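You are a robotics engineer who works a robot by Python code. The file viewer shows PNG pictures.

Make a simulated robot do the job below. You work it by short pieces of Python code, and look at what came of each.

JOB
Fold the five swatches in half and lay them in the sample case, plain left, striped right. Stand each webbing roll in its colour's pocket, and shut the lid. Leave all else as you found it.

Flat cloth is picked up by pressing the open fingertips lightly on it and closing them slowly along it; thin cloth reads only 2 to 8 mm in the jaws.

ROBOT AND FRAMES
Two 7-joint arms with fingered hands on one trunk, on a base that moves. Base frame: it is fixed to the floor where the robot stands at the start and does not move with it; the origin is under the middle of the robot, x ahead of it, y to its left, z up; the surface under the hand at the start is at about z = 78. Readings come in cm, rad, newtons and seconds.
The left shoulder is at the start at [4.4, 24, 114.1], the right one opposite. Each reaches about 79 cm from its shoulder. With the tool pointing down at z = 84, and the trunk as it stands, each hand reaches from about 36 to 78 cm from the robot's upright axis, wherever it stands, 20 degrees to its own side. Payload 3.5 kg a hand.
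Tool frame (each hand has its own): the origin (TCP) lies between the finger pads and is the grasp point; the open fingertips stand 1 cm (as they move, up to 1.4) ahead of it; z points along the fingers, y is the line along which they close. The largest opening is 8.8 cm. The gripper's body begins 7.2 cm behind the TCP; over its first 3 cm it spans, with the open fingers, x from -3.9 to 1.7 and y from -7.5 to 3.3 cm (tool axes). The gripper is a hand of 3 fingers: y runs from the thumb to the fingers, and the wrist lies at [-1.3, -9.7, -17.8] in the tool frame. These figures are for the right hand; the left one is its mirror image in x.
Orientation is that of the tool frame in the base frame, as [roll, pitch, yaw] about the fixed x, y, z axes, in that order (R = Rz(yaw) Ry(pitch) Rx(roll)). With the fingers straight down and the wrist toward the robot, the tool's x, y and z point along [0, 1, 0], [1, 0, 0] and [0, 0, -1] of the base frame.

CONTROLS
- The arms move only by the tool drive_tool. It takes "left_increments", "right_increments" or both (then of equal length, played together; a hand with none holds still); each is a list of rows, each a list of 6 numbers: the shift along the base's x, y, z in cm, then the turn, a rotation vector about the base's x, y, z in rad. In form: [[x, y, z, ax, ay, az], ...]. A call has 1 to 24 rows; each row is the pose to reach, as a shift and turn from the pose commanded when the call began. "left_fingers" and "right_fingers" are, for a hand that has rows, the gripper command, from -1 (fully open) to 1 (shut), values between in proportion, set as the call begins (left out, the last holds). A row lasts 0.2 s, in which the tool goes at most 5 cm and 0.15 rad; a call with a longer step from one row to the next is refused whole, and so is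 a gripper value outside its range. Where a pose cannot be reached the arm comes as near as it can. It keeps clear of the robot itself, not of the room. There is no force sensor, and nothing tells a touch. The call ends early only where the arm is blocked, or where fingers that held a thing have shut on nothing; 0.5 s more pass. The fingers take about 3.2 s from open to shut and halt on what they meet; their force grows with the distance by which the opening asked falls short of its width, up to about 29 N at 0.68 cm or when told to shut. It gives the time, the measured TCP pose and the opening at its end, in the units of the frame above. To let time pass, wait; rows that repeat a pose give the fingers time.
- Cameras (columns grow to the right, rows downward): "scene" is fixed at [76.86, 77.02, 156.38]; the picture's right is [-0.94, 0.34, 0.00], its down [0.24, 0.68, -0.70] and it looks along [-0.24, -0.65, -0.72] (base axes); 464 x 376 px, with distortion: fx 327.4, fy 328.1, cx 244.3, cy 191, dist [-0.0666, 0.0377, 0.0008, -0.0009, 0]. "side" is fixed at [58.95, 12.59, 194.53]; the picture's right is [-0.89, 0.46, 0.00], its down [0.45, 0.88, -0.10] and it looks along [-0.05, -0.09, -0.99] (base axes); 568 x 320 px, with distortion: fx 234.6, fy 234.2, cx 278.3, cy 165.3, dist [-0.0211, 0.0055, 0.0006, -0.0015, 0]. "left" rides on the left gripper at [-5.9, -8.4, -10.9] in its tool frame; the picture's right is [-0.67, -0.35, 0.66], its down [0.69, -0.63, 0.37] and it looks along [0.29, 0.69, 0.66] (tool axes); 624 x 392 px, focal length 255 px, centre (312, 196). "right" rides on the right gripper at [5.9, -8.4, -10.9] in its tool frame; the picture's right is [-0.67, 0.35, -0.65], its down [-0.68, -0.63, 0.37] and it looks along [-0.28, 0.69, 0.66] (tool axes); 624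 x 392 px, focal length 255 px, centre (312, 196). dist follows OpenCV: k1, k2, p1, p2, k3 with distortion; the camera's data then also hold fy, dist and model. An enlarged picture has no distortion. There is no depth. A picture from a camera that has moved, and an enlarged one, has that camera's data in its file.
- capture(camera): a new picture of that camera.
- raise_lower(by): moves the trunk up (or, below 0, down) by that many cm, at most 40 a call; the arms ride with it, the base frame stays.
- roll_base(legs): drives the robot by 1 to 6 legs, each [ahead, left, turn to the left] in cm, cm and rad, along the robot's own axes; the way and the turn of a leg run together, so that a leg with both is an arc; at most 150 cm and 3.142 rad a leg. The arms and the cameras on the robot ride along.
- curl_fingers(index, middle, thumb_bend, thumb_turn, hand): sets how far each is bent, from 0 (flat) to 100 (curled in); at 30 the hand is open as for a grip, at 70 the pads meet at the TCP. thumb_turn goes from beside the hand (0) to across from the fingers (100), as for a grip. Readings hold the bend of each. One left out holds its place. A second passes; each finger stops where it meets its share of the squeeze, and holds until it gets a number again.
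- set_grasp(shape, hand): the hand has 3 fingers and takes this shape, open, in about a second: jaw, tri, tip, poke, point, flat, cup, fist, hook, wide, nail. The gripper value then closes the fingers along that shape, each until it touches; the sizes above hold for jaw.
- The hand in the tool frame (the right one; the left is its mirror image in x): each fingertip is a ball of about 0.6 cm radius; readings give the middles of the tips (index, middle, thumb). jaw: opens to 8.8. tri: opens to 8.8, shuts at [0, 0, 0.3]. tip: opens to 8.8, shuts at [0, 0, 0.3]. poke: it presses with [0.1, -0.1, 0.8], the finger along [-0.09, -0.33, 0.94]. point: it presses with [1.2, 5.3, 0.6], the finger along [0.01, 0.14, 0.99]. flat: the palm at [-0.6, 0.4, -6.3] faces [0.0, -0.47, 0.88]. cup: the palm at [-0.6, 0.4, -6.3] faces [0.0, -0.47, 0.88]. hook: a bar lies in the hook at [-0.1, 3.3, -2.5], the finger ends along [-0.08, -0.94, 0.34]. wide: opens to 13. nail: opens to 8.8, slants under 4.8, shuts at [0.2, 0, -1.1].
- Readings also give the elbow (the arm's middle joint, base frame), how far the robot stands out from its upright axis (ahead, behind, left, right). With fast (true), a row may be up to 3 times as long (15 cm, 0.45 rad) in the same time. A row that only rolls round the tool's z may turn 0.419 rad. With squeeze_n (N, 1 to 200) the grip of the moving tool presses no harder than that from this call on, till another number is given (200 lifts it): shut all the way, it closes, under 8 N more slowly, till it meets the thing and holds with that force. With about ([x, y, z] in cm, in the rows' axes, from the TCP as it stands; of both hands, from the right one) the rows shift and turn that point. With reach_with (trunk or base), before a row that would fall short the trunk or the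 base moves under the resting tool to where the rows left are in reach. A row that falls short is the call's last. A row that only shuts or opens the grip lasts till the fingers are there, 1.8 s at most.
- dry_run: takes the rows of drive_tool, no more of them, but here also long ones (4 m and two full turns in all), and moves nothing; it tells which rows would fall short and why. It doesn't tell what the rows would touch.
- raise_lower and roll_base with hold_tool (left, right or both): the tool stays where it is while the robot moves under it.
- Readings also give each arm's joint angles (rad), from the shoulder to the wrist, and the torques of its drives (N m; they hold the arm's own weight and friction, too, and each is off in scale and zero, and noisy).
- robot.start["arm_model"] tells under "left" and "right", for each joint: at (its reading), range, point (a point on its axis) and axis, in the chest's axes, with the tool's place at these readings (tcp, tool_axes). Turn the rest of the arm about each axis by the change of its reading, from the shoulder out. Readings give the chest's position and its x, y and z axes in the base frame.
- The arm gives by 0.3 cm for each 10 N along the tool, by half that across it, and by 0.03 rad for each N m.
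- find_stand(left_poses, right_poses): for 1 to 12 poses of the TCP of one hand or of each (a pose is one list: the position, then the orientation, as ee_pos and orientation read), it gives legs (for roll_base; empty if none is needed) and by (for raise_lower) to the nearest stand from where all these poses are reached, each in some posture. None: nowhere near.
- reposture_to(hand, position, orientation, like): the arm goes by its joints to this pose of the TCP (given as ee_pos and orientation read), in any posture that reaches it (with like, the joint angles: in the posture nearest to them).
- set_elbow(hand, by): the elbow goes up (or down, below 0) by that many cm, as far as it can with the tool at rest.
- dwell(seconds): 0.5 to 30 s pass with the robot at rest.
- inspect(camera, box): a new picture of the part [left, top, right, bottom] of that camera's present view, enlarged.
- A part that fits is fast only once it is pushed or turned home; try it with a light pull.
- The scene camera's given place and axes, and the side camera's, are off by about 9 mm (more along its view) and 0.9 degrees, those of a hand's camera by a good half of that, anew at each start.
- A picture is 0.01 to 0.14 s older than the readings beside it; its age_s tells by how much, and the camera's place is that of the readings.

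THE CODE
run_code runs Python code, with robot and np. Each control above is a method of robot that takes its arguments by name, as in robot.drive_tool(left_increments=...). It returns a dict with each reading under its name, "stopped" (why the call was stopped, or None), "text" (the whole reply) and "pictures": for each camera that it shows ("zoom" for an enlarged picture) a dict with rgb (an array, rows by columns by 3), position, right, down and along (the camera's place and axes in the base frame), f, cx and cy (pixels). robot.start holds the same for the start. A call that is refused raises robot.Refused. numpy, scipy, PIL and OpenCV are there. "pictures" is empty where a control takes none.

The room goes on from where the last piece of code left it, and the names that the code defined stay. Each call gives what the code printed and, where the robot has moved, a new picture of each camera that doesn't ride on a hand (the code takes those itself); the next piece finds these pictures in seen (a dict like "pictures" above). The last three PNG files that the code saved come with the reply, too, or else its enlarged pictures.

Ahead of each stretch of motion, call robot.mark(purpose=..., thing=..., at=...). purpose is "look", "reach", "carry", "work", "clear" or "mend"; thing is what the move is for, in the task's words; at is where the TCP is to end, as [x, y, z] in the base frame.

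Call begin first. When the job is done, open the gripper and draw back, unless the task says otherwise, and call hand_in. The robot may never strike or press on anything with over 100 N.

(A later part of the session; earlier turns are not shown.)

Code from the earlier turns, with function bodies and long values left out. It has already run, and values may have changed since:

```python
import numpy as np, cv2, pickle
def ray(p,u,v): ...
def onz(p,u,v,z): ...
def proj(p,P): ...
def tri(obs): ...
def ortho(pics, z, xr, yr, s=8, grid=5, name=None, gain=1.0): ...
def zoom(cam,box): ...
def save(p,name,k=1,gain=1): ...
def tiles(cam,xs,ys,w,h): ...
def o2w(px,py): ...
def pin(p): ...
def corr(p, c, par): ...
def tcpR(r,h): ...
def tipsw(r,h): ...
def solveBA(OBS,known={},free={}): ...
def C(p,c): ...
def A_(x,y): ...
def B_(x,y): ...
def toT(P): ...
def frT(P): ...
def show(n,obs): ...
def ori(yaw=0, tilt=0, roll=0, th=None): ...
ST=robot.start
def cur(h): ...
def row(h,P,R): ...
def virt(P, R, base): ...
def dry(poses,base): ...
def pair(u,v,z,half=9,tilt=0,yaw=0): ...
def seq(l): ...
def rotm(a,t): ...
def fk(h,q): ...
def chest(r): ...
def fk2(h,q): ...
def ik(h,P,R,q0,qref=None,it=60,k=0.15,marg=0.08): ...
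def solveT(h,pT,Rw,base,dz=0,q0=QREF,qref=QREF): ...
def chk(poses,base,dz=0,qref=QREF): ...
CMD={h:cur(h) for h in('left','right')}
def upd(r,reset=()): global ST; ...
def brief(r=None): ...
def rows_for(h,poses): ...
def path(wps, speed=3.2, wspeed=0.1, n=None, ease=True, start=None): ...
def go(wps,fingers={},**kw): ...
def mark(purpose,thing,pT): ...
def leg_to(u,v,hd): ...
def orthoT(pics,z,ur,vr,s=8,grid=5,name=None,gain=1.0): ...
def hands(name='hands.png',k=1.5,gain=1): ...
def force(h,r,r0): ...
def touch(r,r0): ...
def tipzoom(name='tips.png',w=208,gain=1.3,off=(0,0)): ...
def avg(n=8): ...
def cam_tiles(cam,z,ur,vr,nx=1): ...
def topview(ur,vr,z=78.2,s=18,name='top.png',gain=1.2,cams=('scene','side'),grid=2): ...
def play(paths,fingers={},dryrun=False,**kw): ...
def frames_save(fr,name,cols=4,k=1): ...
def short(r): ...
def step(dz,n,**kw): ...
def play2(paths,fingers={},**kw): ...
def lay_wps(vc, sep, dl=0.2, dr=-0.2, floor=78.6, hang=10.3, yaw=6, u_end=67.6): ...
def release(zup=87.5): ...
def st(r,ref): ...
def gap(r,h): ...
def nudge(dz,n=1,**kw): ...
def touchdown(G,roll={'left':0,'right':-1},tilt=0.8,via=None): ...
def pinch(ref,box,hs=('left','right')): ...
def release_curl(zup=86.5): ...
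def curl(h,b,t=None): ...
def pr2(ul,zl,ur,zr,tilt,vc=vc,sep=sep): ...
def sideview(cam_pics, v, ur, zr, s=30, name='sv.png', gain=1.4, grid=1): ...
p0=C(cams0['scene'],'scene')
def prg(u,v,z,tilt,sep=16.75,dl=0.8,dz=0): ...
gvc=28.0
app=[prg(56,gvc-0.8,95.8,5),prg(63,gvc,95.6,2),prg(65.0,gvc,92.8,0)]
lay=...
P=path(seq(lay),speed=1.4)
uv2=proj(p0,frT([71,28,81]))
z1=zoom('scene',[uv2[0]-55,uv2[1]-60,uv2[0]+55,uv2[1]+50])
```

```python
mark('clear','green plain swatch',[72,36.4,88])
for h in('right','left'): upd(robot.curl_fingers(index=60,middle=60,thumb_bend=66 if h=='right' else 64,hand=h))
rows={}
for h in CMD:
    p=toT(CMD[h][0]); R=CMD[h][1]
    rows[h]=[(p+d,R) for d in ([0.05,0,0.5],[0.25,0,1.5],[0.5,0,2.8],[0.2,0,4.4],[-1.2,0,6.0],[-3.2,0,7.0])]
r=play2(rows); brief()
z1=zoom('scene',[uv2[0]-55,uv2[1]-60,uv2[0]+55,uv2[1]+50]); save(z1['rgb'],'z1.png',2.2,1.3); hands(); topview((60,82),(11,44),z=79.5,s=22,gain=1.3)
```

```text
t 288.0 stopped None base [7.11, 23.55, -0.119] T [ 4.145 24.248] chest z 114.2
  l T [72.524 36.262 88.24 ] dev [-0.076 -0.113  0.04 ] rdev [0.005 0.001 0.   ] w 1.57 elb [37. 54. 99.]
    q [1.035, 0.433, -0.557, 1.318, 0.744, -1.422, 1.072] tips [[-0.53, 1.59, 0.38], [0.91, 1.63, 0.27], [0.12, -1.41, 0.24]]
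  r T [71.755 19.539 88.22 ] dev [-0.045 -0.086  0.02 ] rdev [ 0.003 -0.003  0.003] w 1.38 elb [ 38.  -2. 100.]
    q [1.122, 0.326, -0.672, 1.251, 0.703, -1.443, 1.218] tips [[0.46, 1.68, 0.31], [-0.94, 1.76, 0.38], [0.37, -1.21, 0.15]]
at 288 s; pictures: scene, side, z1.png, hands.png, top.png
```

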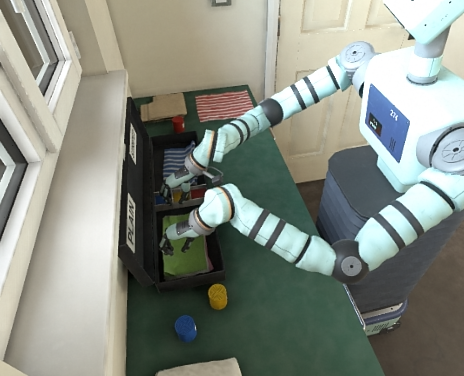

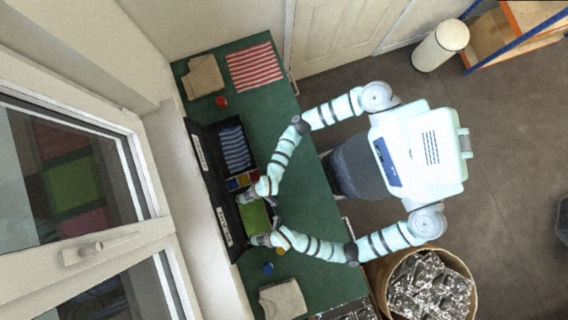

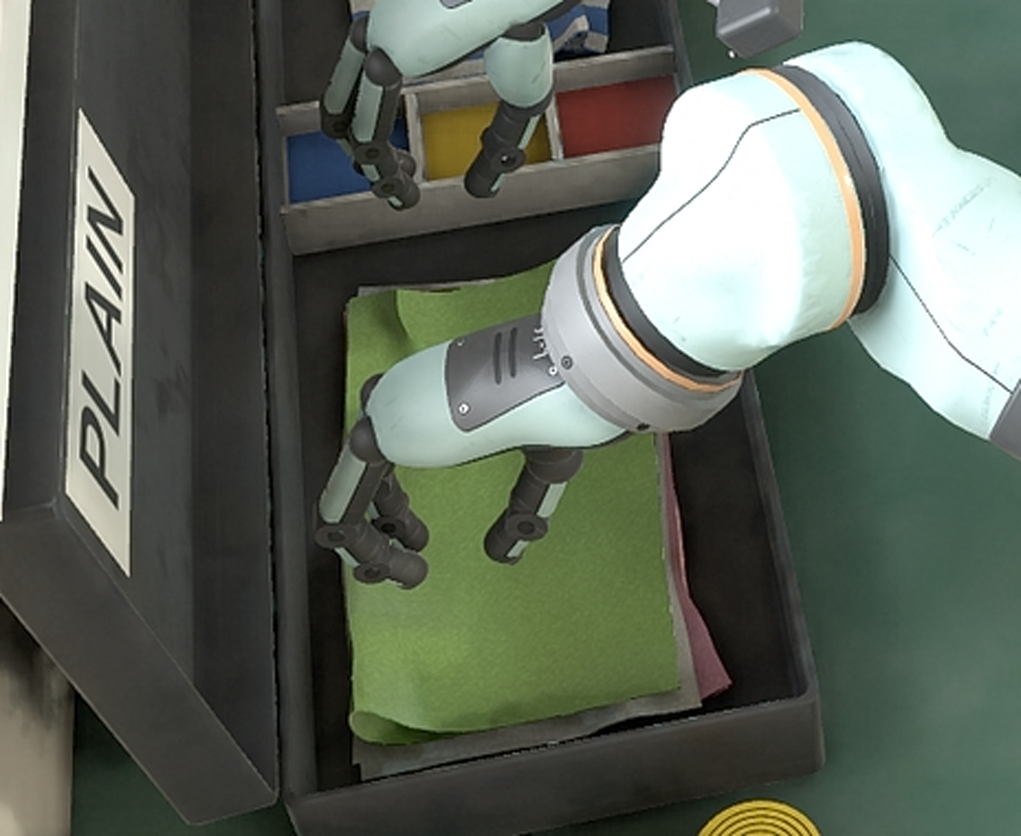

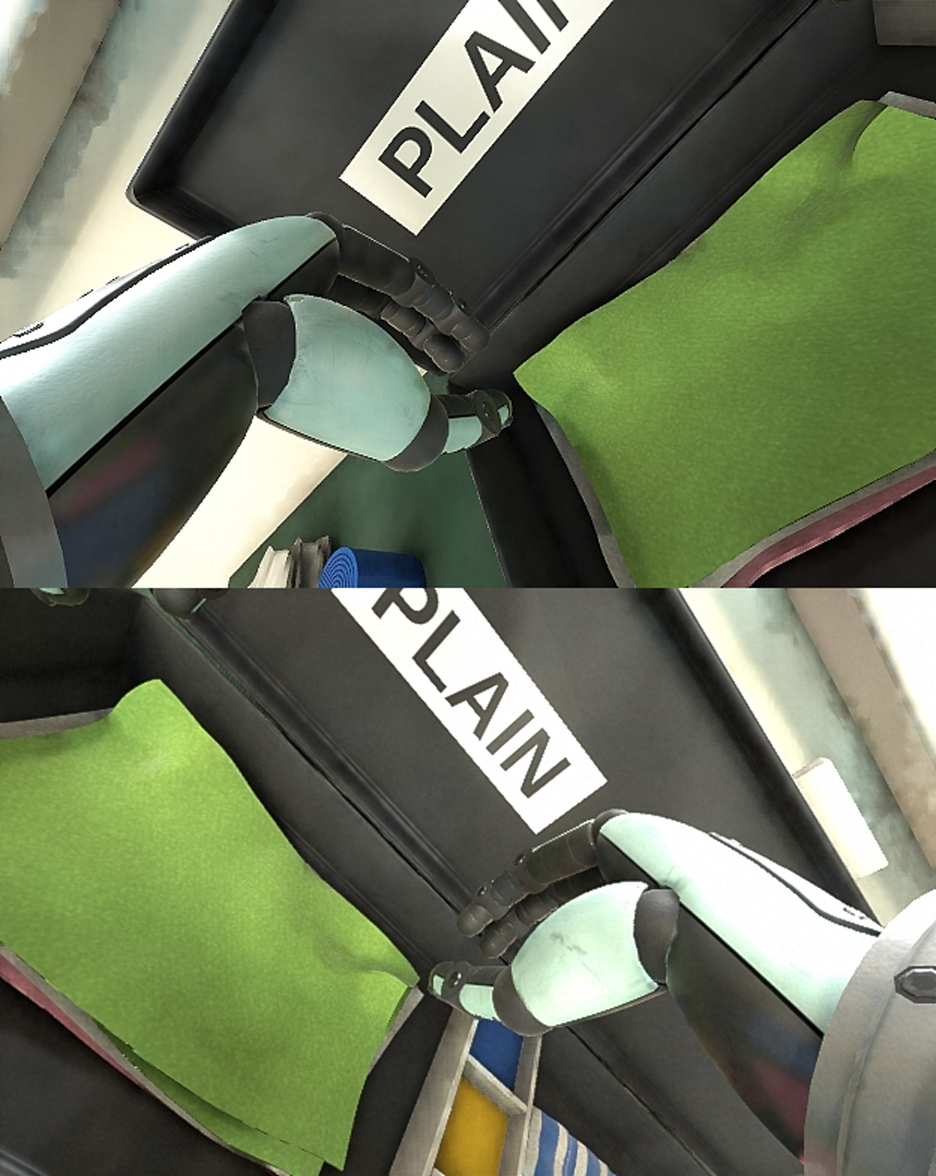

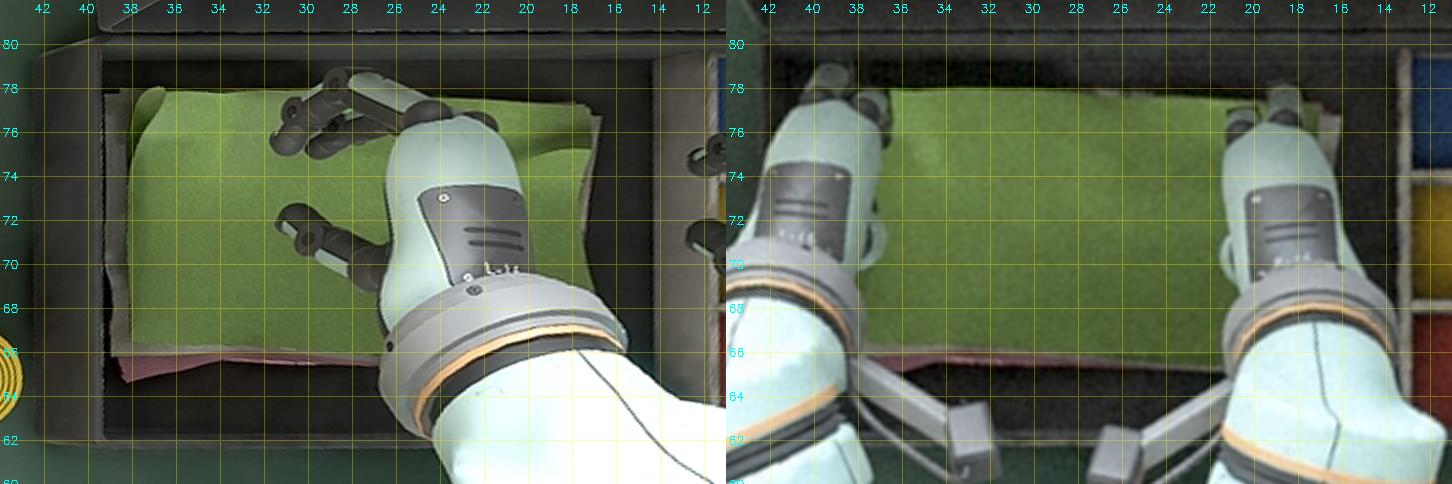

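```python
for bv in(-2,-5,-8):
    chk({'right':[([46.8,-35.8,77.7],ori(0,0.7)),([46.8,-35.8,77.7],ori(0,0.7,-10)),([46.8,-20,77.7],ori(0,0.7)),([46.8,-8,77.7],ori(0,0.7)),([46.8,-25.5,78.7],ori(3,0.7)),([68.3,-30.4,82],ori(0,10))],'left':[([46.8,-8,78.7],ori(-3,0.7))]},(4.3,bv,0))
topview((25,90),(-66,-20),z=78.15,s=12,gain=1.1,grid=5)
```

```text
base (4.3, -2, 0) 0
  r [ 46.8 -35.8  77.7] err 0.0 0.00 q [ 0.06  0.85 -0.14  2.08  0.89 -1.34  0.9 ] elbow [ 10. -48.  93.]
  r [ 46.8 -35.8  77.7] err 0.0 0.00 q [ 0.13  0.92 -0.3   2.12  0.75 -1.46  1.06] elbow [ 12. -49.  95.]
  r [ 46.8 -20.   77.7] err 0.0 0.00 q [ 0.34  0.66 -0.58  2.16  0.69 -1.72  1.4 ] elbow [ 18. -42.  90.]
  r [46.8 -8.  77.7] err 0.0 0.00 q [ 0.54  0.38 -0.82  2.02  0.63 -1.96  1.66] elbow [ 24. -34.  88.]
  r [ 46.8 -25.5  78.7] err 0.0 0.00 q [ 0.24  0.77 -0.4   2.18  0.8  -1.58  1.18] elbow [ 15. -46.  91.]
  r [ 68.3 -30.4  82. ] err 0.0 0.00 q [ 0.72  0.68 -0.39  1.43  0.78 -1.16  0.81] elbow [ 29. -41.  95.]
  l [46.8 -8.  78.7] err 0.0 0.00 q [ 0.73  0.1  -0.95  1.74  0.62 -2.03  1.79] elbow [28. 20. 89.]
base (4.3, -5, 0) 0
  r [ 46.8 -35.8  77.7] err 0.0 0.00 q [ 0.1   0.84 -0.22  2.11  0.84 -1.4   1.01] elbow [ 12. -51.  93.]
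  r [ 46.8 -35.8  77.7] err 0.0 0.00 q [ 0.19  0.89 -0.38  2.14  0.73 -1.55  1.16] elbow [ 14. -51.  94.]
  r [ 46.8 -20.   77.7] err 0.0 0.00 q [ 0.39  0.59 -0.65  2.14  0.67 -1.79  1.47] elbow [ 20. -43.  89.]
  r [46.8 -8.  77.7] err 0.0 0.00 q [ 0.59  0.31 -0.86  1.95  0.62 -1.99  1.71] elbow [ 25. -34.  88.]
  r [ 46.8 -25.5  78.7] err 0.0 0.00 q [ 0.3   0.72 -0.49  2.19  0.76 -1.65  1.27] elbow [ 17. -47.  91.]
  r [ 68.3 -30.4  82. ] err 0.0 0.00 q [ 0.74  0.64 -0.43  1.45  0.73 -1.2   0.89] elbow [ 29. -43.  95.]
  l [46.8 -8.  78.7] err 0.0 0.00 q [ 0.68  0.17 -0.92  1.83  0.63 -2.03  1.75] elbow [27. 20. 89.]
base (4.3, -8, 0) 0
  r [ 46.8 -35.8  77.7] err 0.0 0.00 q [ 0.16  0.81 -0.31  2.14  0.79 -1.47  1.11] elbow [ 13. -53.  92.]
  r [ 46.8 -35.8  77.7] err 0.0 0.00 q [ 0.25  0.84 -0.46  2.16  0.71 -1.65  1.25] elbow [ 15. -53.  93.]
  r [ 46.8 -20.   77.7] err 0.0 0.00 q [ 0.44  0.53 -0.71  2.11  0.66 -1.86  1.54] elbow [ 21. -44.  89.]
  r [46.8 -8.  77.7] err 0.0 0.00 q [ 0.63  0.24 -0.9   1.88  0.61 -2.02  1.75] elbow [ 26. -35.  88.]
  r [ 46.8 -25.5  78.7] err 0.0 0.00 q [ 0.35  0.66 -0.56  2.18  0.74 -1.73  1.35] elbow [ 18. -48.  90.]
  r [ 68.3 -30.4  82. ] err 0.0 0.00 q [ 0.77  0.6  -0.48  1.45  0.69 -1.24  0.97] elbow [ 30. -45.  95.]
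  l [46.8 -8.  78.7] err 0.0 0.00 q [ 0.64  0.25 -0.89  1.91  0.64 -2.02  1.71] elbow [26. 19. 88.]
at 288 s; pictures: top.png
```

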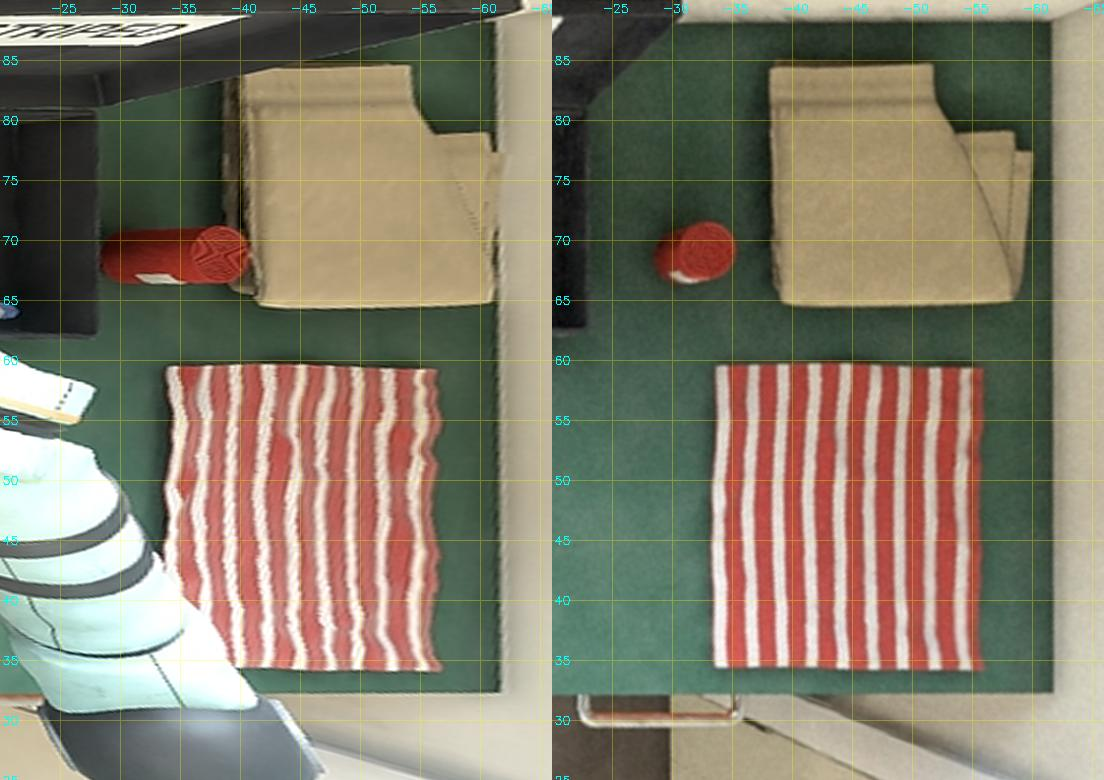

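```python
mark('reach','red striped swatch',[46.85,-35.9,77.7])
r=upd(robot.roll_base(legs=[leg_to(4.4,-4,0)]),('left','right')); brief()
r=upd(robot.set_grasp(shape='wide',hand='right')); print(r['right_fingertips'],r['right_grip_width'],r['right_bend'])
```

```text
t 290.5 stopped None base [4.24, -4.5, -0.132] T [ 4.764 -3.941] chest z 114.2
  l T [72.684  6.907 88.3  ] dev [0. 0. 0.] rdev [0. 0. 0.] w 1.67 elb [37. 26. 99.]
    q [1.035, 0.433, -0.555, 1.318, 0.747, -1.422, 1.07] tips [[-0.43, 1.67, 0.31], [0.91, 1.63, 0.27], [0.12, -1.41, 0.24]]
  r T [71.756 -9.756 88.21 ] dev [0. 0. 0.] rdev [0. 0. 0.] w 1.38 elb [ 38. -31. 100.]
    q [1.121, 0.328, -0.672, 1.251, 0.703, -1.443, 1.218] tips [[0.46, 1.68, 0.31], [-0.94, 1.76, 0.38], [0.37, -1.21, 0.15]]
[[0.57, 6.95, -1.03], [-0.9, 6.81, -0.97], [-0.08, -6.89, -1.0]] 12.69 [15.0, 18.0, 0.0, 100.0]
at 291 s; pictures: scene, side
```

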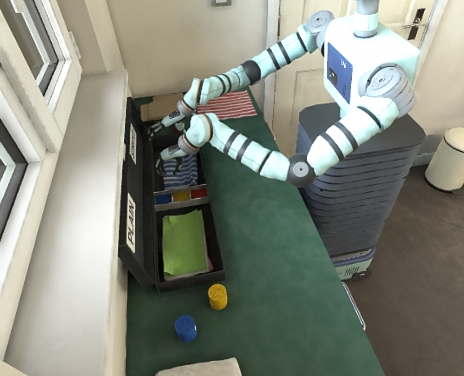

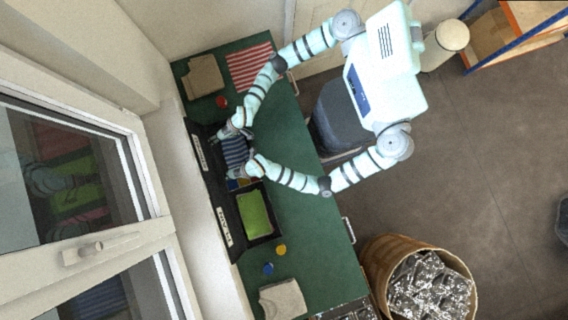

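```python
ru=46.85
wp=[([58,-21,87.2],ori(1,5)),([48.5,-33.8,83],ori(0,0.5)),([ru,-36.0,78.6],ori(0,0))]
P=path({'right':wp},speed=3.4); print(len(P['right']),play(P,dryrun=True)['text'][:60])
r=play2(P); ref=r; brief()
print(np.round([toT(p) for p in tipsw(ST,'right')],2).tolist())
topview((32,62),(-58,-28),z=78.15,s=20,gain=1.1)
```

```text
16 every row is in reach
right fingertips at the last pose, as 
t 295.5 stopped None base [4.24, -4.49, -0.132] T [ 4.762 -3.932] chest z 114.19
  l T [72.649  6.943 88.3  ] dev [-0.035  0.036  0.   ] rdev [-0.     0.     0.002] w 1.67 elb [37. 25. 99.]
    q [1.038, 0.431, -0.555, 1.312, 0.747, -1.417, 1.068] tips [[-0.43, 1.67, 0.31], [0.91, 1.63, 0.27], [0.12, -1.41, 0.24]]
  r T [ 46.809 -35.92   78.64 ] dev [-0.041  0.08   0.04 ] rdev [-0.002 -0.006  0.002] w 12.98 elb [ 12. -52.  96.]
    q [0.103, 0.96, -0.269, 2.157, 0.864, -1.36, 1.091] tips [[0.47, 7.17, -1.23], [-0.95, 7.1, -1.25], [0.0, -7.08, -1.29]]
[[53.97, -35.43, 79.91], [53.9, -36.85, 79.93], [39.72, -35.93, 79.89]]
at 296 s; pictures: scene, side, top.png
```

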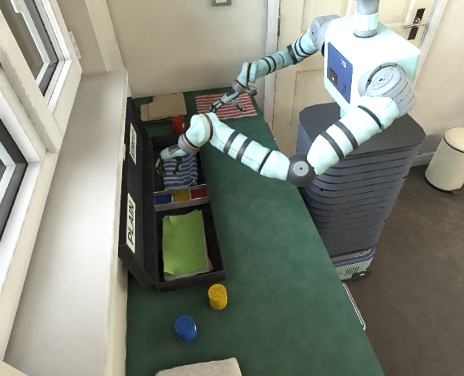

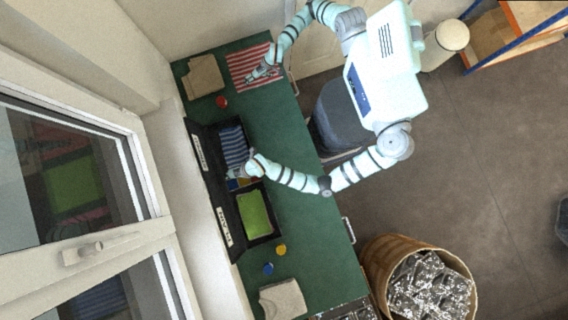

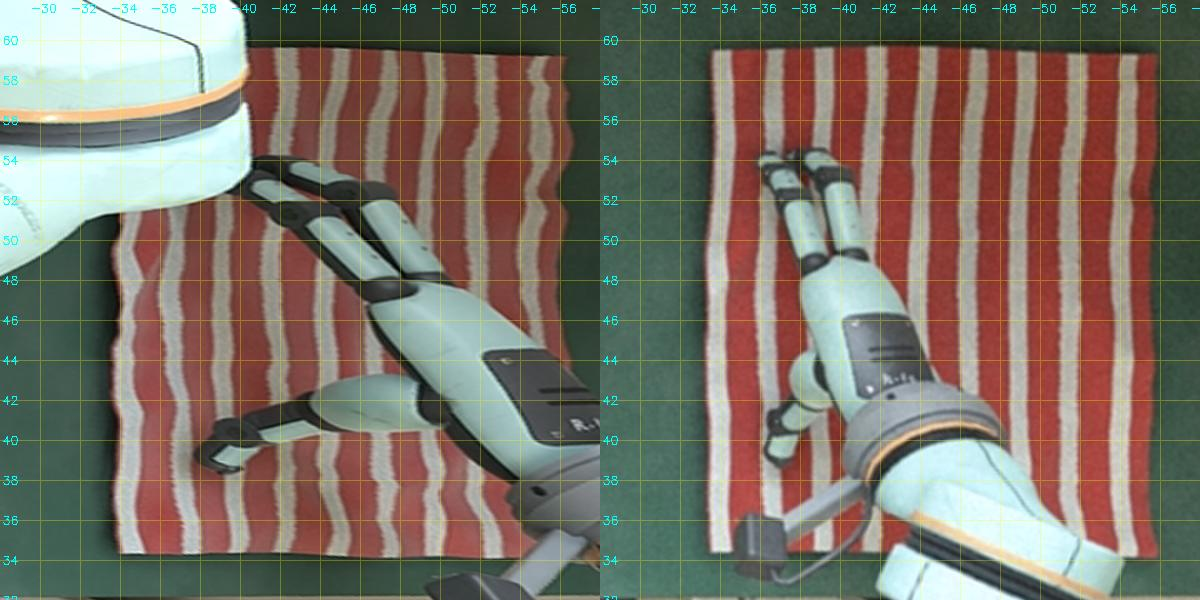

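```python
mark('work','red striped swatch',[ru,-7.4,77.3])
rows=[([ru,-36,77.9],ori(0,0)),([ru,-36,77.32],ori(0,0))]
rows+=path({'right':[([ru,-24,77.32],ori(0,0))]},speed=1.9,start={'right':(np.array(rows[-1][0]),rows[-1][1])})['right']
r=play2({'right':rows}); brief()
print(np.round([toT(p) for p in tipsw(ST,'right')],2).tolist())
topview((30,62),(-50,-16),z=78.15,s=20,gain=1.1); hands()
```

```text
t 298.0 stopped None base [4.24, -4.49, -0.132] T [ 4.762 -3.932] chest z 114.19
  l T [72.645  6.973 88.31 ] dev [-0.038  0.066  0.01 ] rdev [-0.     0.     0.002] w 1.67 elb [37. 25. 99.]
    q [1.038, 0.431, -0.555, 1.312, 0.747, -1.417, 1.068] tips [[-0.43, 1.67, 0.31], [0.91, 1.63, 0.27], [0.12, -1.41, 0.24]]
  r T [ 46.83  -23.875  77.51 ] dev [-0.02   0.125  0.19 ] rdev [-0.002 -0.006 -0.005] w 12.96 elb [ 17. -44.  89.]
    q [0.26, 0.621, -0.497, 2.182, 0.679, -1.714, 1.306] tips [[0.47, 7.17, -1.23], [-0.9, 7.16, -1.08], [0.0, -7.08, -1.29]]
[[54.0, -23.44, 78.78], [53.98, -24.81, 78.63], [39.74, -23.84, 78.76]]
at 298 s; pictures: scene, side, top.png, hands.png
```

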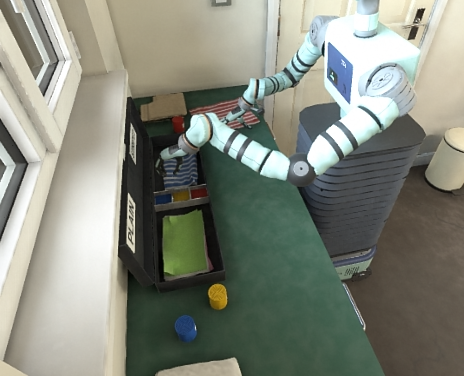

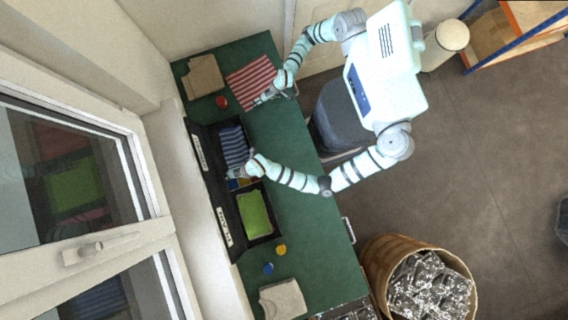

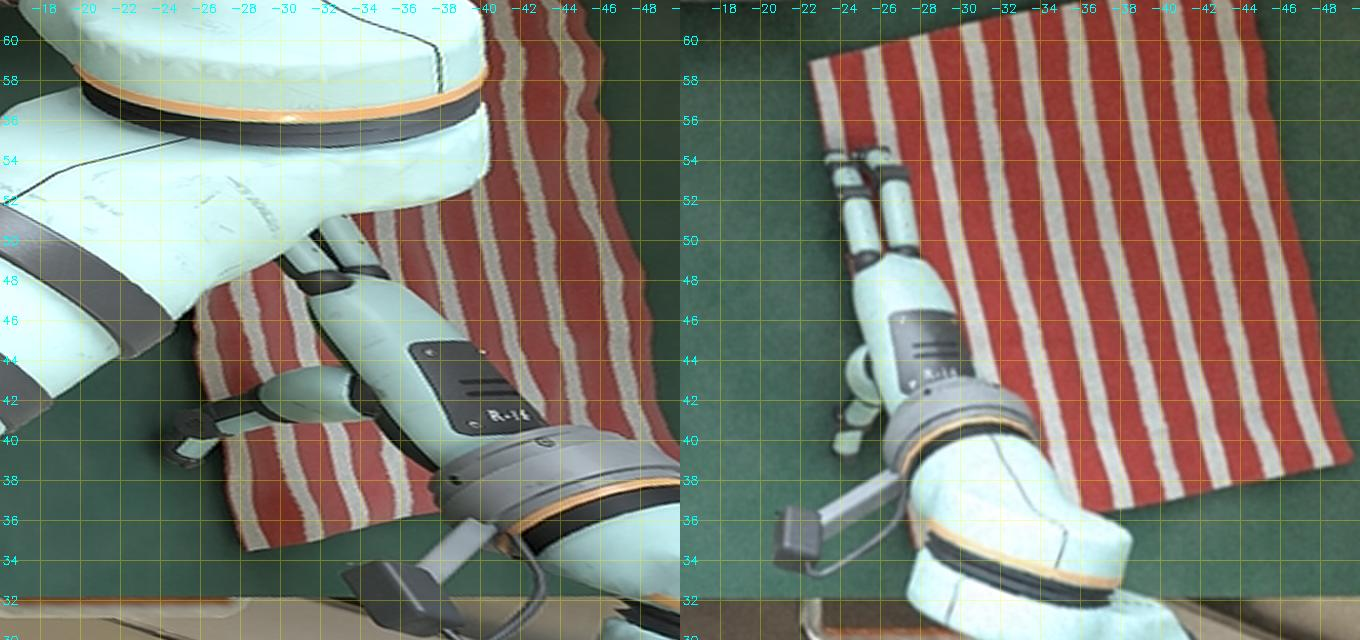

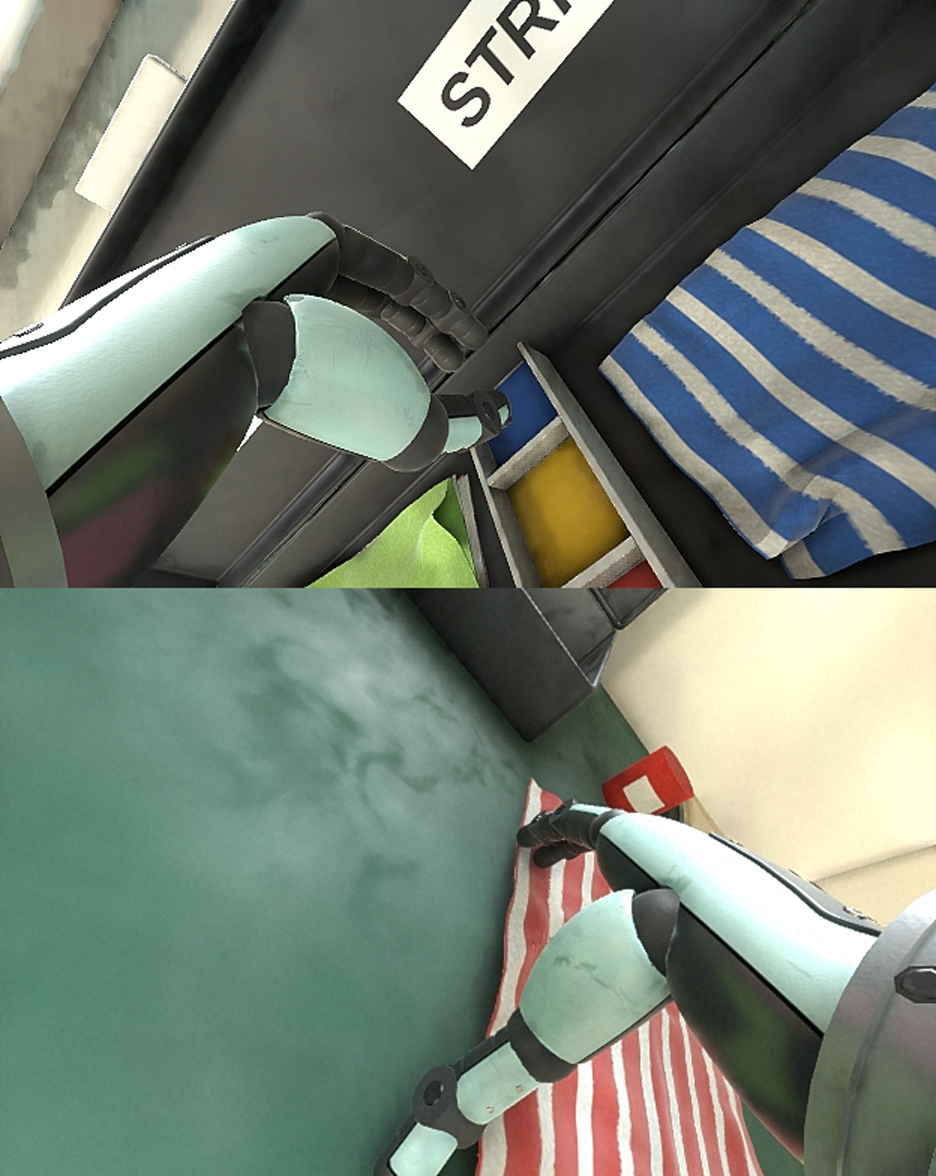

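```python
mark('mend','red striped swatch',[51.9,-7.2,78.1])
wp=[([47.0,-24.2,78.7],ori(0,1)),([51,-28.6,79.6],ori(0,5)),([52.55,-30.0,78.9],ori(0,7))]
rows=path({'right':wp},speed=2.0)['right']+[([52.58,-30.0,78.08],ori(0,7))]*2
rows+=path({'right':[([52.2,-17.5,78.08],ori(0,7))]},speed=1.7,start={'right':(np.array(rows[-1][0]),rows[-1][1])})['right']
print(len(rows))
r=play2({'right':rows}); brief()
print(np.round([toT(p) for p in tipsw(ST,'right')],2).tolist())
topview((30,64),(-42,-8),z=78.15,s=20,gain=1.1); hands()
```

```text
21
t 302.7 stopped None base [4.24, -4.49, -0.132] T [ 4.762 -3.932] chest z 114.24
  l T [72.633  6.991 88.32 ] dev [-0.051  0.084  0.02 ] rdev [-0.     0.     0.002] w 1.67 elb [37. 25. 99.]
    q [1.037, 0.431, -0.557, 1.311, 0.745, -1.417, 1.068] tips [[-0.43, 1.67, 0.31], [0.91, 1.63, 0.27], [0.12, -1.41, 0.24]]
  r T [ 52.171 -17.324  78.23 ] dev [-0.029  0.176  0.15 ] rdev [-0.002  0.004  0.003] w 12.96 elb [ 21. -38.  87.]
    q [0.405, 0.426, -0.583, 2.011, 0.475, -1.67, 1.295] tips [[0.47, 7.17, -1.23], [-0.9, 7.16, -1.08], [0.0, -7.08, -1.29]]
[[59.14, -16.83, 80.3], [59.16, -18.2, 80.15], [44.99, -17.35, 78.67]]
at 303 s; pictures: scene, side, top.png, hands.png
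```

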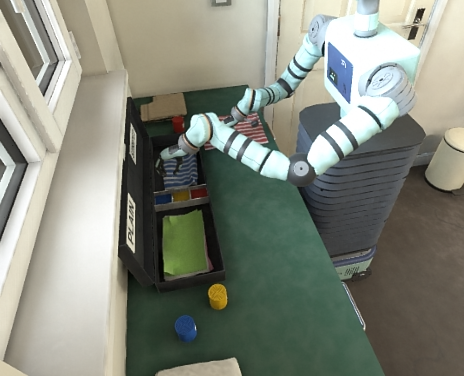

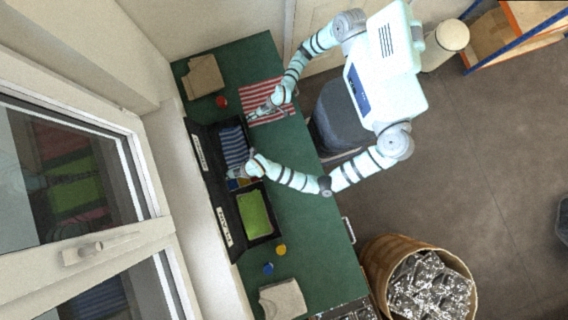

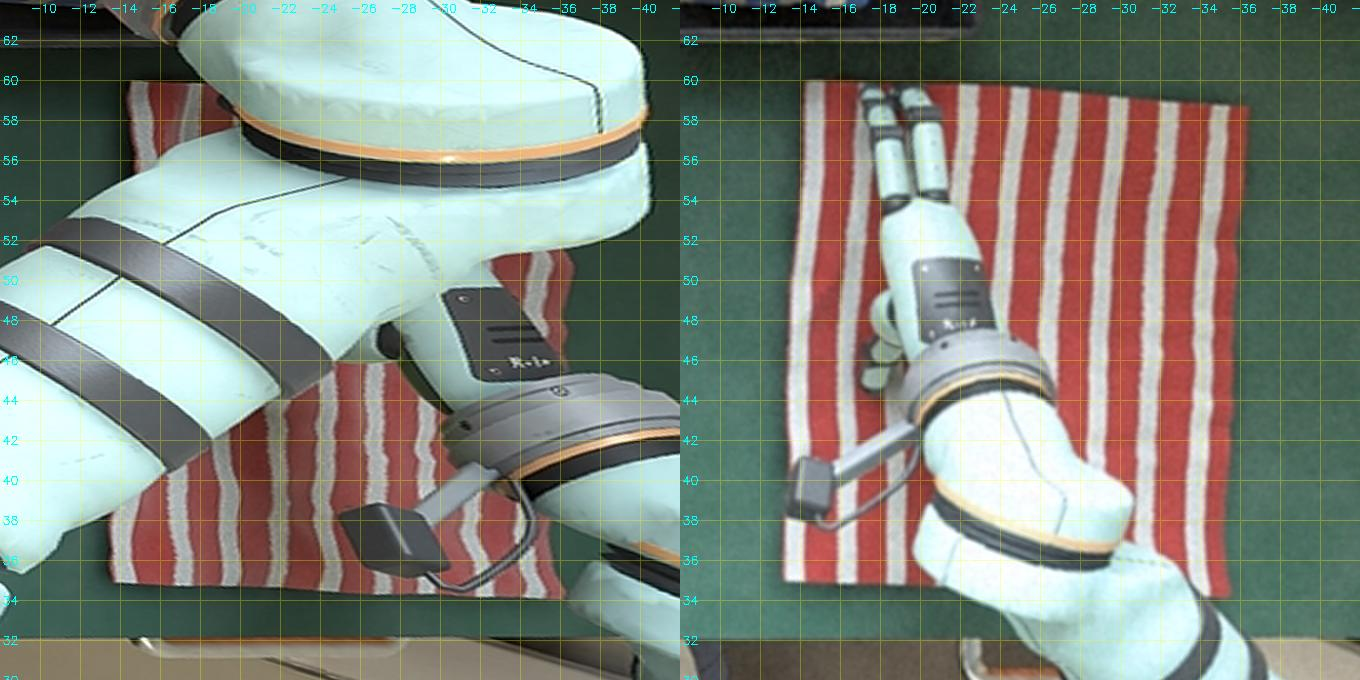

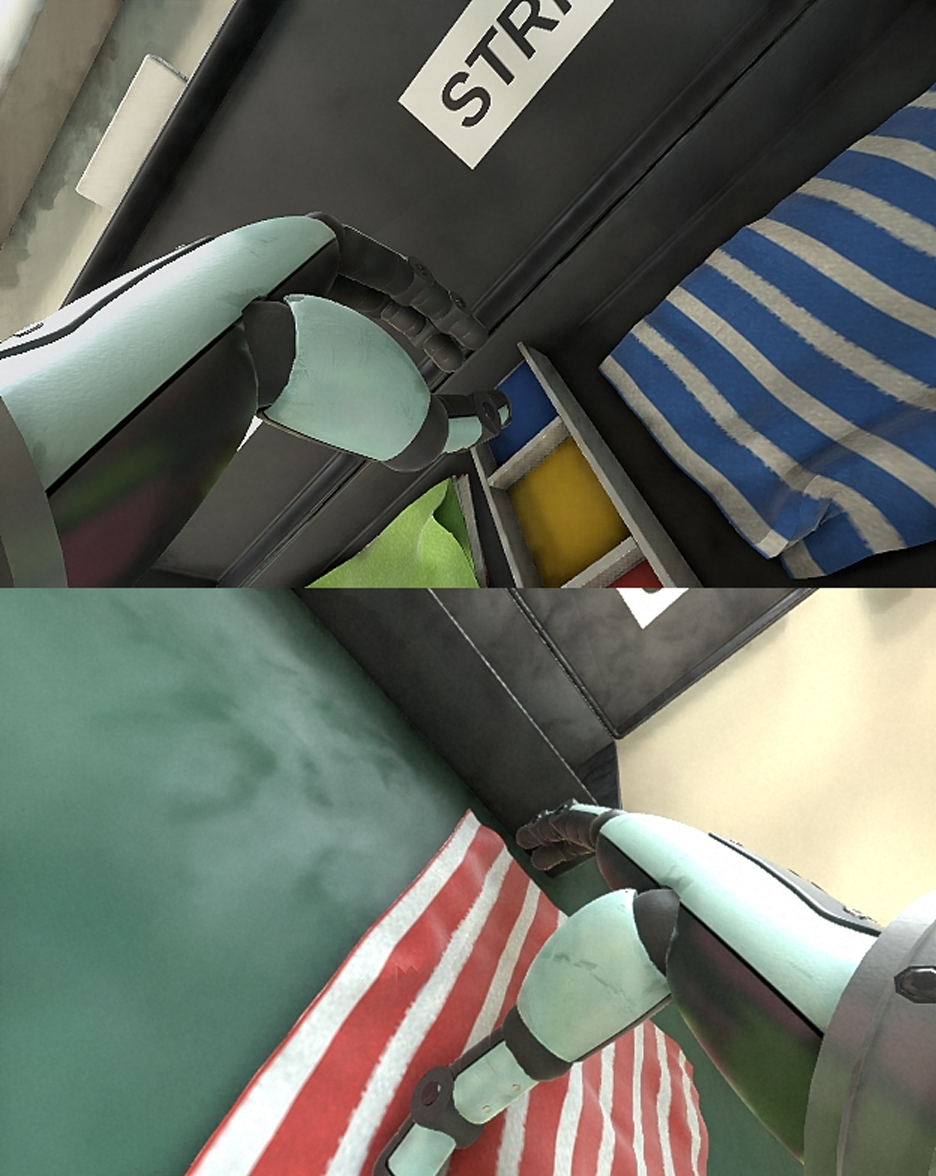

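```python
Lp=np.array([47.3,-16.0]); Rp=np.array([46.45,-33.5]); RL=ori(-5.7,0.7); RR=ori(0.3,1.2)
wp=[{'left':([68,3,88.6],ori(-3.5,7)),'right':([51.6,-19,80.6],ori(0,6))},
    {'left':([57,-6.5,87],ori(-4.5,3.5)),'right':([48.5,-27.5,82.5],ori(0,3))},
    {'left':([48.3,-15,83],ori(-5.6,1)),'right':([46.7,-33,81.8],ori(0.3,1.4))},
    {'left':([*Lp,79.6],RL),'right':([*Rp,79.6],RR)}]
P=path(seq(wp),speed=3.0); print(len(P['left']),play(P,dryrun=True)['text'][:300])
chk(seq(wp+[{'left':([*Lp,78.6],RL),'right':([*Rp,78.6],RR)},{'left':([*Lp,86],RL),'right':([*Rp,86],RR)},{'left':([50,-8,94],RL),'right':([49.5,-25,94],RR)}]),(4.76,-3.93,-0.46))
print([j['range'] for j in robot.start['arm_model']['left']['joints']] if 'joints' in robot.start['arm_model']['left'] else robot.start['arm_model']['left'].keys())
```

```text
17 every row is in reach
left fingertips at the last pose, as now bent (base frame): [[46.6, -22.4, 79.2], [46.9, -21.1, 79.3], [43.7, -21.2, 79.3]]
right fingertips at the last pose, as now bent (base frame): [[49.0, -39.2, 81.0], [48.9, -40.6, 80.9], [34.9, -38.0, 80.8]]
base (4.76, -3.93, -0.46) 0
  l [68.   3.  88.6] err 0.0 0.00 q [ 1.02  0.38 -0.6   1.45  0.77 -1.62  1.24] elbow [36. 24. 98.]
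  l [57.  -6.5 87. ] err 0.0 0.00 q [ 0.94  0.2  -0.74  1.68  0.8  -2.    1.6 ] elbow [34. 20. 94.]
  l [ 48.3 -15.   83. ] err 0.0 0.00 q [ 0.88 -0.02 -0.92  1.64  0.71 -2.11  1.81] elbow [31. 13. 92.]
  l [ 47.3 -16.   79.6] err 0.0 0.00 q [ 0.84 -0.04 -0.98  1.57  0.62 -2.    1.8 ] elbow [30. 13. 91.]
  l [ 47.3 -16.   78.6] err 0.0 0.00 q [ 0.83 -0.03 -1.    1.55  0.59 -1.96  1.79] elbow [30. 13. 91.]
  l [ 47.3 -16.   86. ] err 0.0 0.00 q [ 0.91 -0.07 -0.89  1.67  0.79 -2.26  1.87] elbow [31. 12. 93.]
  l [50 -8 94] err 0.0 0.00 q [ 0.93  0.04 -0.64  1.92  1.16 -2.64  1.94] elbow [33. 15. 93.]
  r [ 51.6 -19.   80.6] err 0.0 0.00 q [ 0.49  0.59 -0.62  2.08  0.65 -1.74  1.43] elbow [ 23. -42.  90.]
  r [ 48.5 -27.5  82.5] err 0.0 0.00 q [ 0.31  0.76 -0.37  2.23  0.86 -1.71  1.29] elbow [ 17. -47.  92.]
  r [ 46.7 -33.   81.8] err 0.0 0.00 q [ 0.15  0.84 -0.2   2.23  0.93 -1.58  1.11] elbow [ 13. -50.  93.]
  r [ 46.45 -33.5   79.6 ] err 0.0 0.00 q [ 0.12  0.84 -0.23  2.19  0.86 -1.49  1.07] elbow [ 12. -50.  93.]
  r [ 46.45 -33.5   78.6 ] err 0.0 0.00 q [ 0.11  0.83 -0.25  2.17  0.83 -1.45  1.06] elbow [ 12. -50.  93.]
  r [ 46.45 -33.5   86.  ] err 0.0 0.00 q [ 0.19  0.86 -0.11  2.3   1.1  -1.74  1.17] elbow [ 14. -50.  94.]
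  r [ 49.5 -25.   94. ] err 0.0 0.00 q [ 0.65  0.81 -0.33  2.32  1.41 -2.24  1.67] elbow [ 26. -47.  97.]
dict_keys(['at', 'range', 'point', 'axis', 'slides', 'tcp', 'tool_axes'])
at 303 s; pictures: scene, side
```

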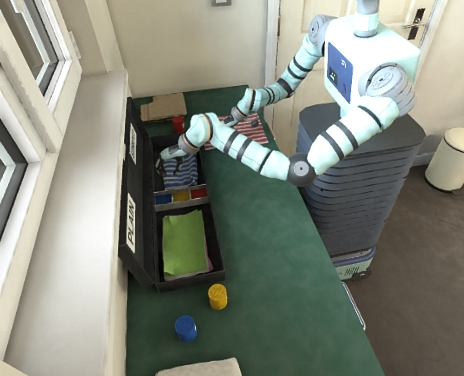

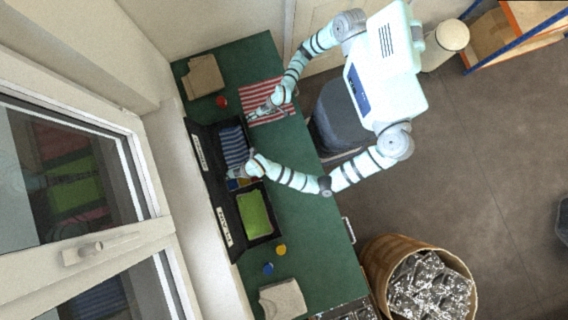

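```python
for i,(p,R) in enumerate(P['right'][:7]):
    p[2]=max(p[2],min(78.1+1.3*(i+1),81.3))
mark('reach','red striped swatch',[*Lp,78.7])
r=play2(P,{'left':-1,'right':-0.36},squeeze_n=200); ref=r; brief()
for h in CMD: print(h,ST[h+'_bend'],ST[h+'_shape'],np.round([toT(p) for p in tipsw(ST,h)],2).tolist())
topview((30,64),(-42,-8),z=78.15,s=20,gain=1.1); hands()
```

```text
t 307.0 stopped None base [4.24, -4.49, -0.132] T [ 4.762 -3.932] chest z 114.2
  l T [ 47.338 -15.901  79.55 ] dev [ 0.038  0.099 -0.05 ] rdev [-0.002 -0.001 -0.   ] w 8.28 elb [33. 14. 93.]
    q [0.927, 0.045, -1.089, 1.609, 0.74, -2.007, 1.934] tips [[-0.5, 4.92, 0.14], [0.86, 5.0, 0.31], [-0.09, -5.07, 0.1]]
  r T [ 46.414 -33.399  79.64 ] dev [-0.036  0.101  0.04 ] rdev [ 0.002 -0.006  0.002] w 8.82 elb [ 12. -49.  91.]
    q [0.082, 0.757, -0.185, 2.218, 0.841, -1.532, 1.03] tips [[0.47, 4.95, 0.14], [-0.89, 5.01, 0.29], [-0.04, -5.09, 0.04]]
left [30.0, 30.0, 34.0, 97.0] jaw [[52.19, -16.89, 79.48], [52.4, -15.54, 79.31], [42.29, -15.49, 79.38]]
right [30.0, 30.0, 29.0, 97.0] wide [[51.36, -32.89, 79.63], [51.44, -34.25, 79.48], [41.33, -33.48, 79.46]]
at 307 s; pictures: scene, side, top.png, hands.png
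```

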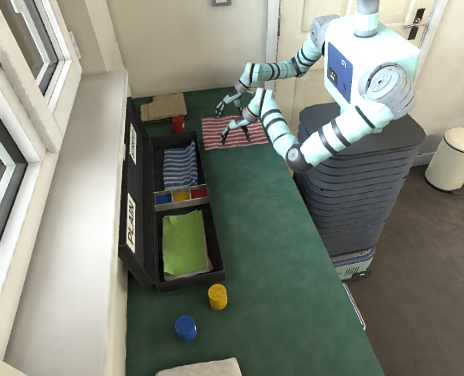

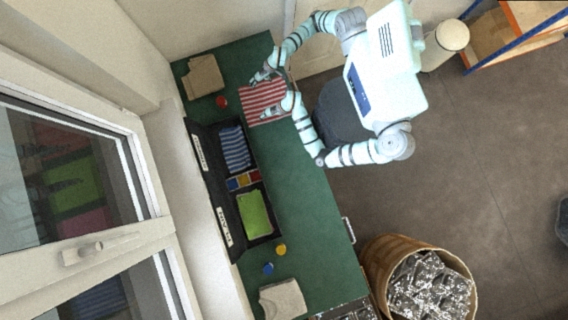

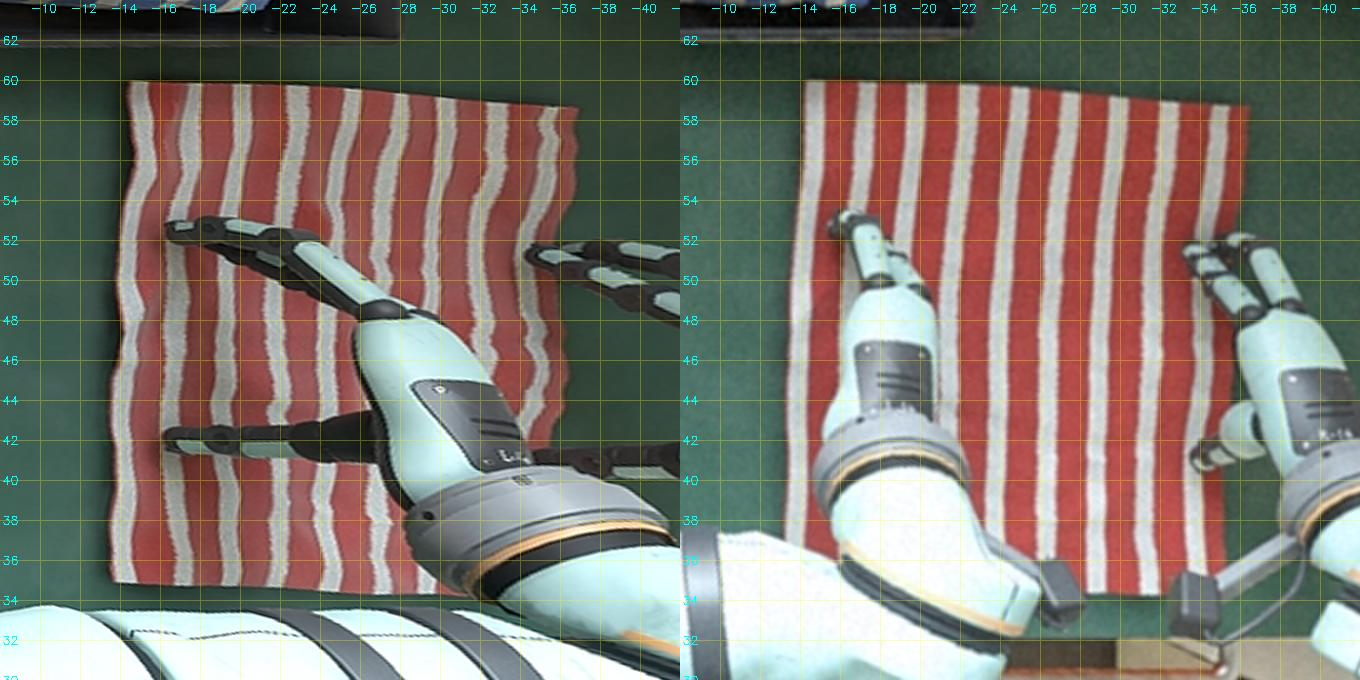

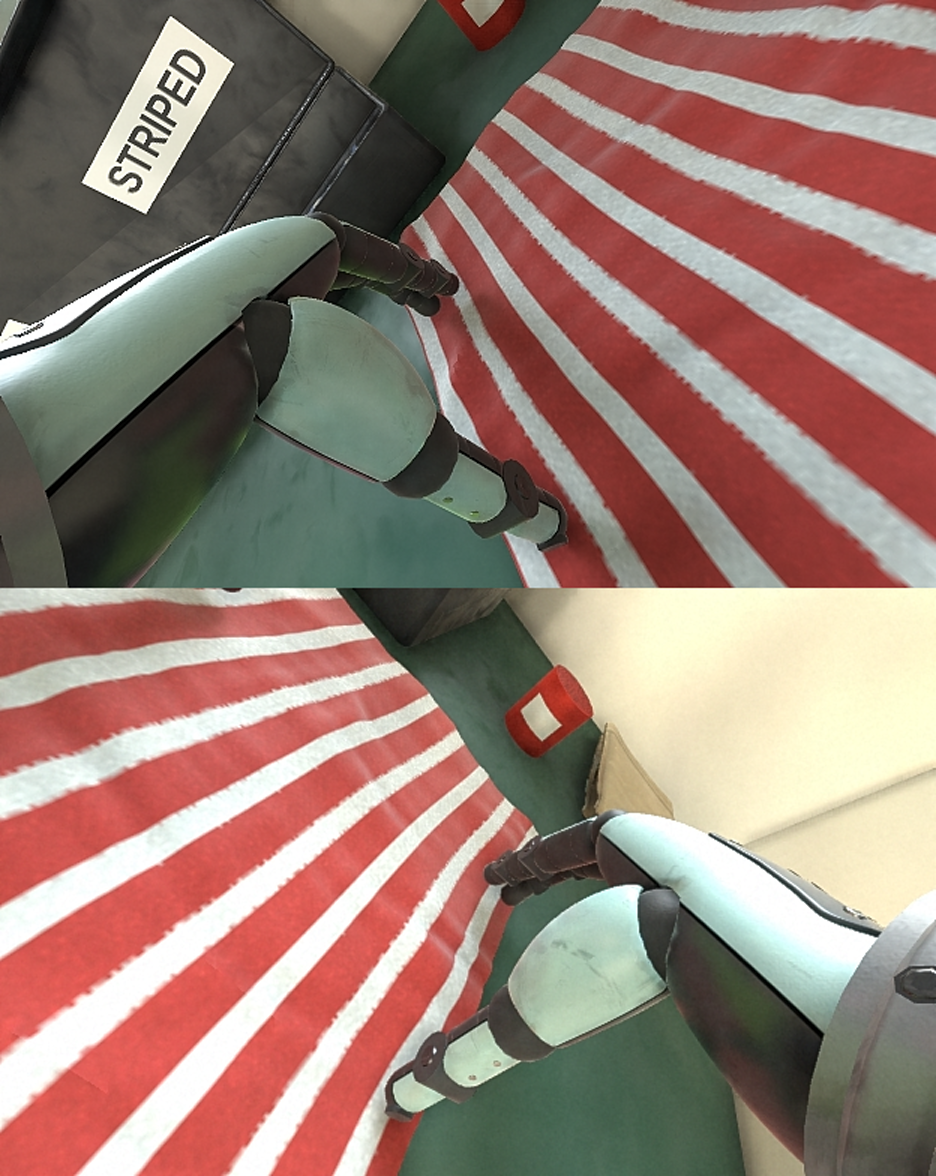

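```python
mark('work','red striped swatch',[*Lp,78.7])
RL=ori(-5.7,0.9); RR=ori(0.3,1.2)
r=play2({'left':[([*Lp,79.1],RL),([*Lp,78.76],RL)],'right':[([*Rp,79.05],RR),([*Rp,78.66],RR)]})
for h in CMD: print(h,np.round(force(h,r,ref),1),np.round([toT(p) for p in tipsw(ST,h)],2).tolist())
for h in('left','right'): r=curl(h,48)
brief()
for h in CMD: print(h,ST[h+'_bend'],np.round(force(h,r,ref),1),np.round([toT(p) for p in tipsw(ST,h)],2).tolist())
topview((30,64),(-42,-8),z=78.15,s=20,gain=1.1)
uv=proj(p0,frT([46.8,-25,79]))
z1=zoom('scene',[uv[0]-40,uv[1]-28,uv[0]+40,uv[1]+28]); save(z1['rgb'],'z1.png',2.4,1.1); hands()
```

```text
left [ 0.6 -0.1  3.6] [[52.12, -16.81, 78.82], [52.47, -15.44, 78.69], [42.27, -15.3, 78.69]]
right [-1.4 -0.7  7.1] [[51.39, -32.9, 78.89], [51.46, -34.26, 78.74], [41.36, -33.46, 78.74]]
t 310.4 stopped None base [4.24, -4.49, -0.132] T [ 4.762 -3.932] chest z 114.21
  l T [ 47.177 -15.82   78.99 ] dev [-0.123  0.18   0.23 ] rdev [-0.002  0.005 -0.001] w 5.24 elb [33. 15. 93.]
    q [0.923, 0.049, -1.098, 1.595, 0.731, -1.981, 1.927] tips [[-0.52, 2.98, 0.35], [0.91, 3.08, 0.35], [-0.24, -3.66, 0.14]]
  r T [ 46.296 -33.424  79.02 ] dev [-0.154  0.076  0.36 ] rdev [0.002 0.003 0.002] w 5.55 elb [ 12. -48.  91.]
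    q [0.084, 0.754, -0.194, 2.196, 0.836, -1.517, 1.016] tips [[0.52, 3.18, 0.27], [-0.94, 3.19, 0.29], [0.25, -3.91, 0.25]]
left [48.0, 47.0, 43.0, 98.0] [-2.4  0.8  5.6] [[50.09, -16.64, 78.67], [50.34, -15.23, 78.67], [43.51, -15.69, 78.81]]
right [47.0, 47.0, 43.0, 97.0] [-3.9 -0.5  7.5] [[49.48, -32.88, 78.81], [49.5, -34.34, 78.78], [42.39, -33.2, 78.7]]
at 310 s; pictures: scene, side, top.png, z1.png, hands.png
```

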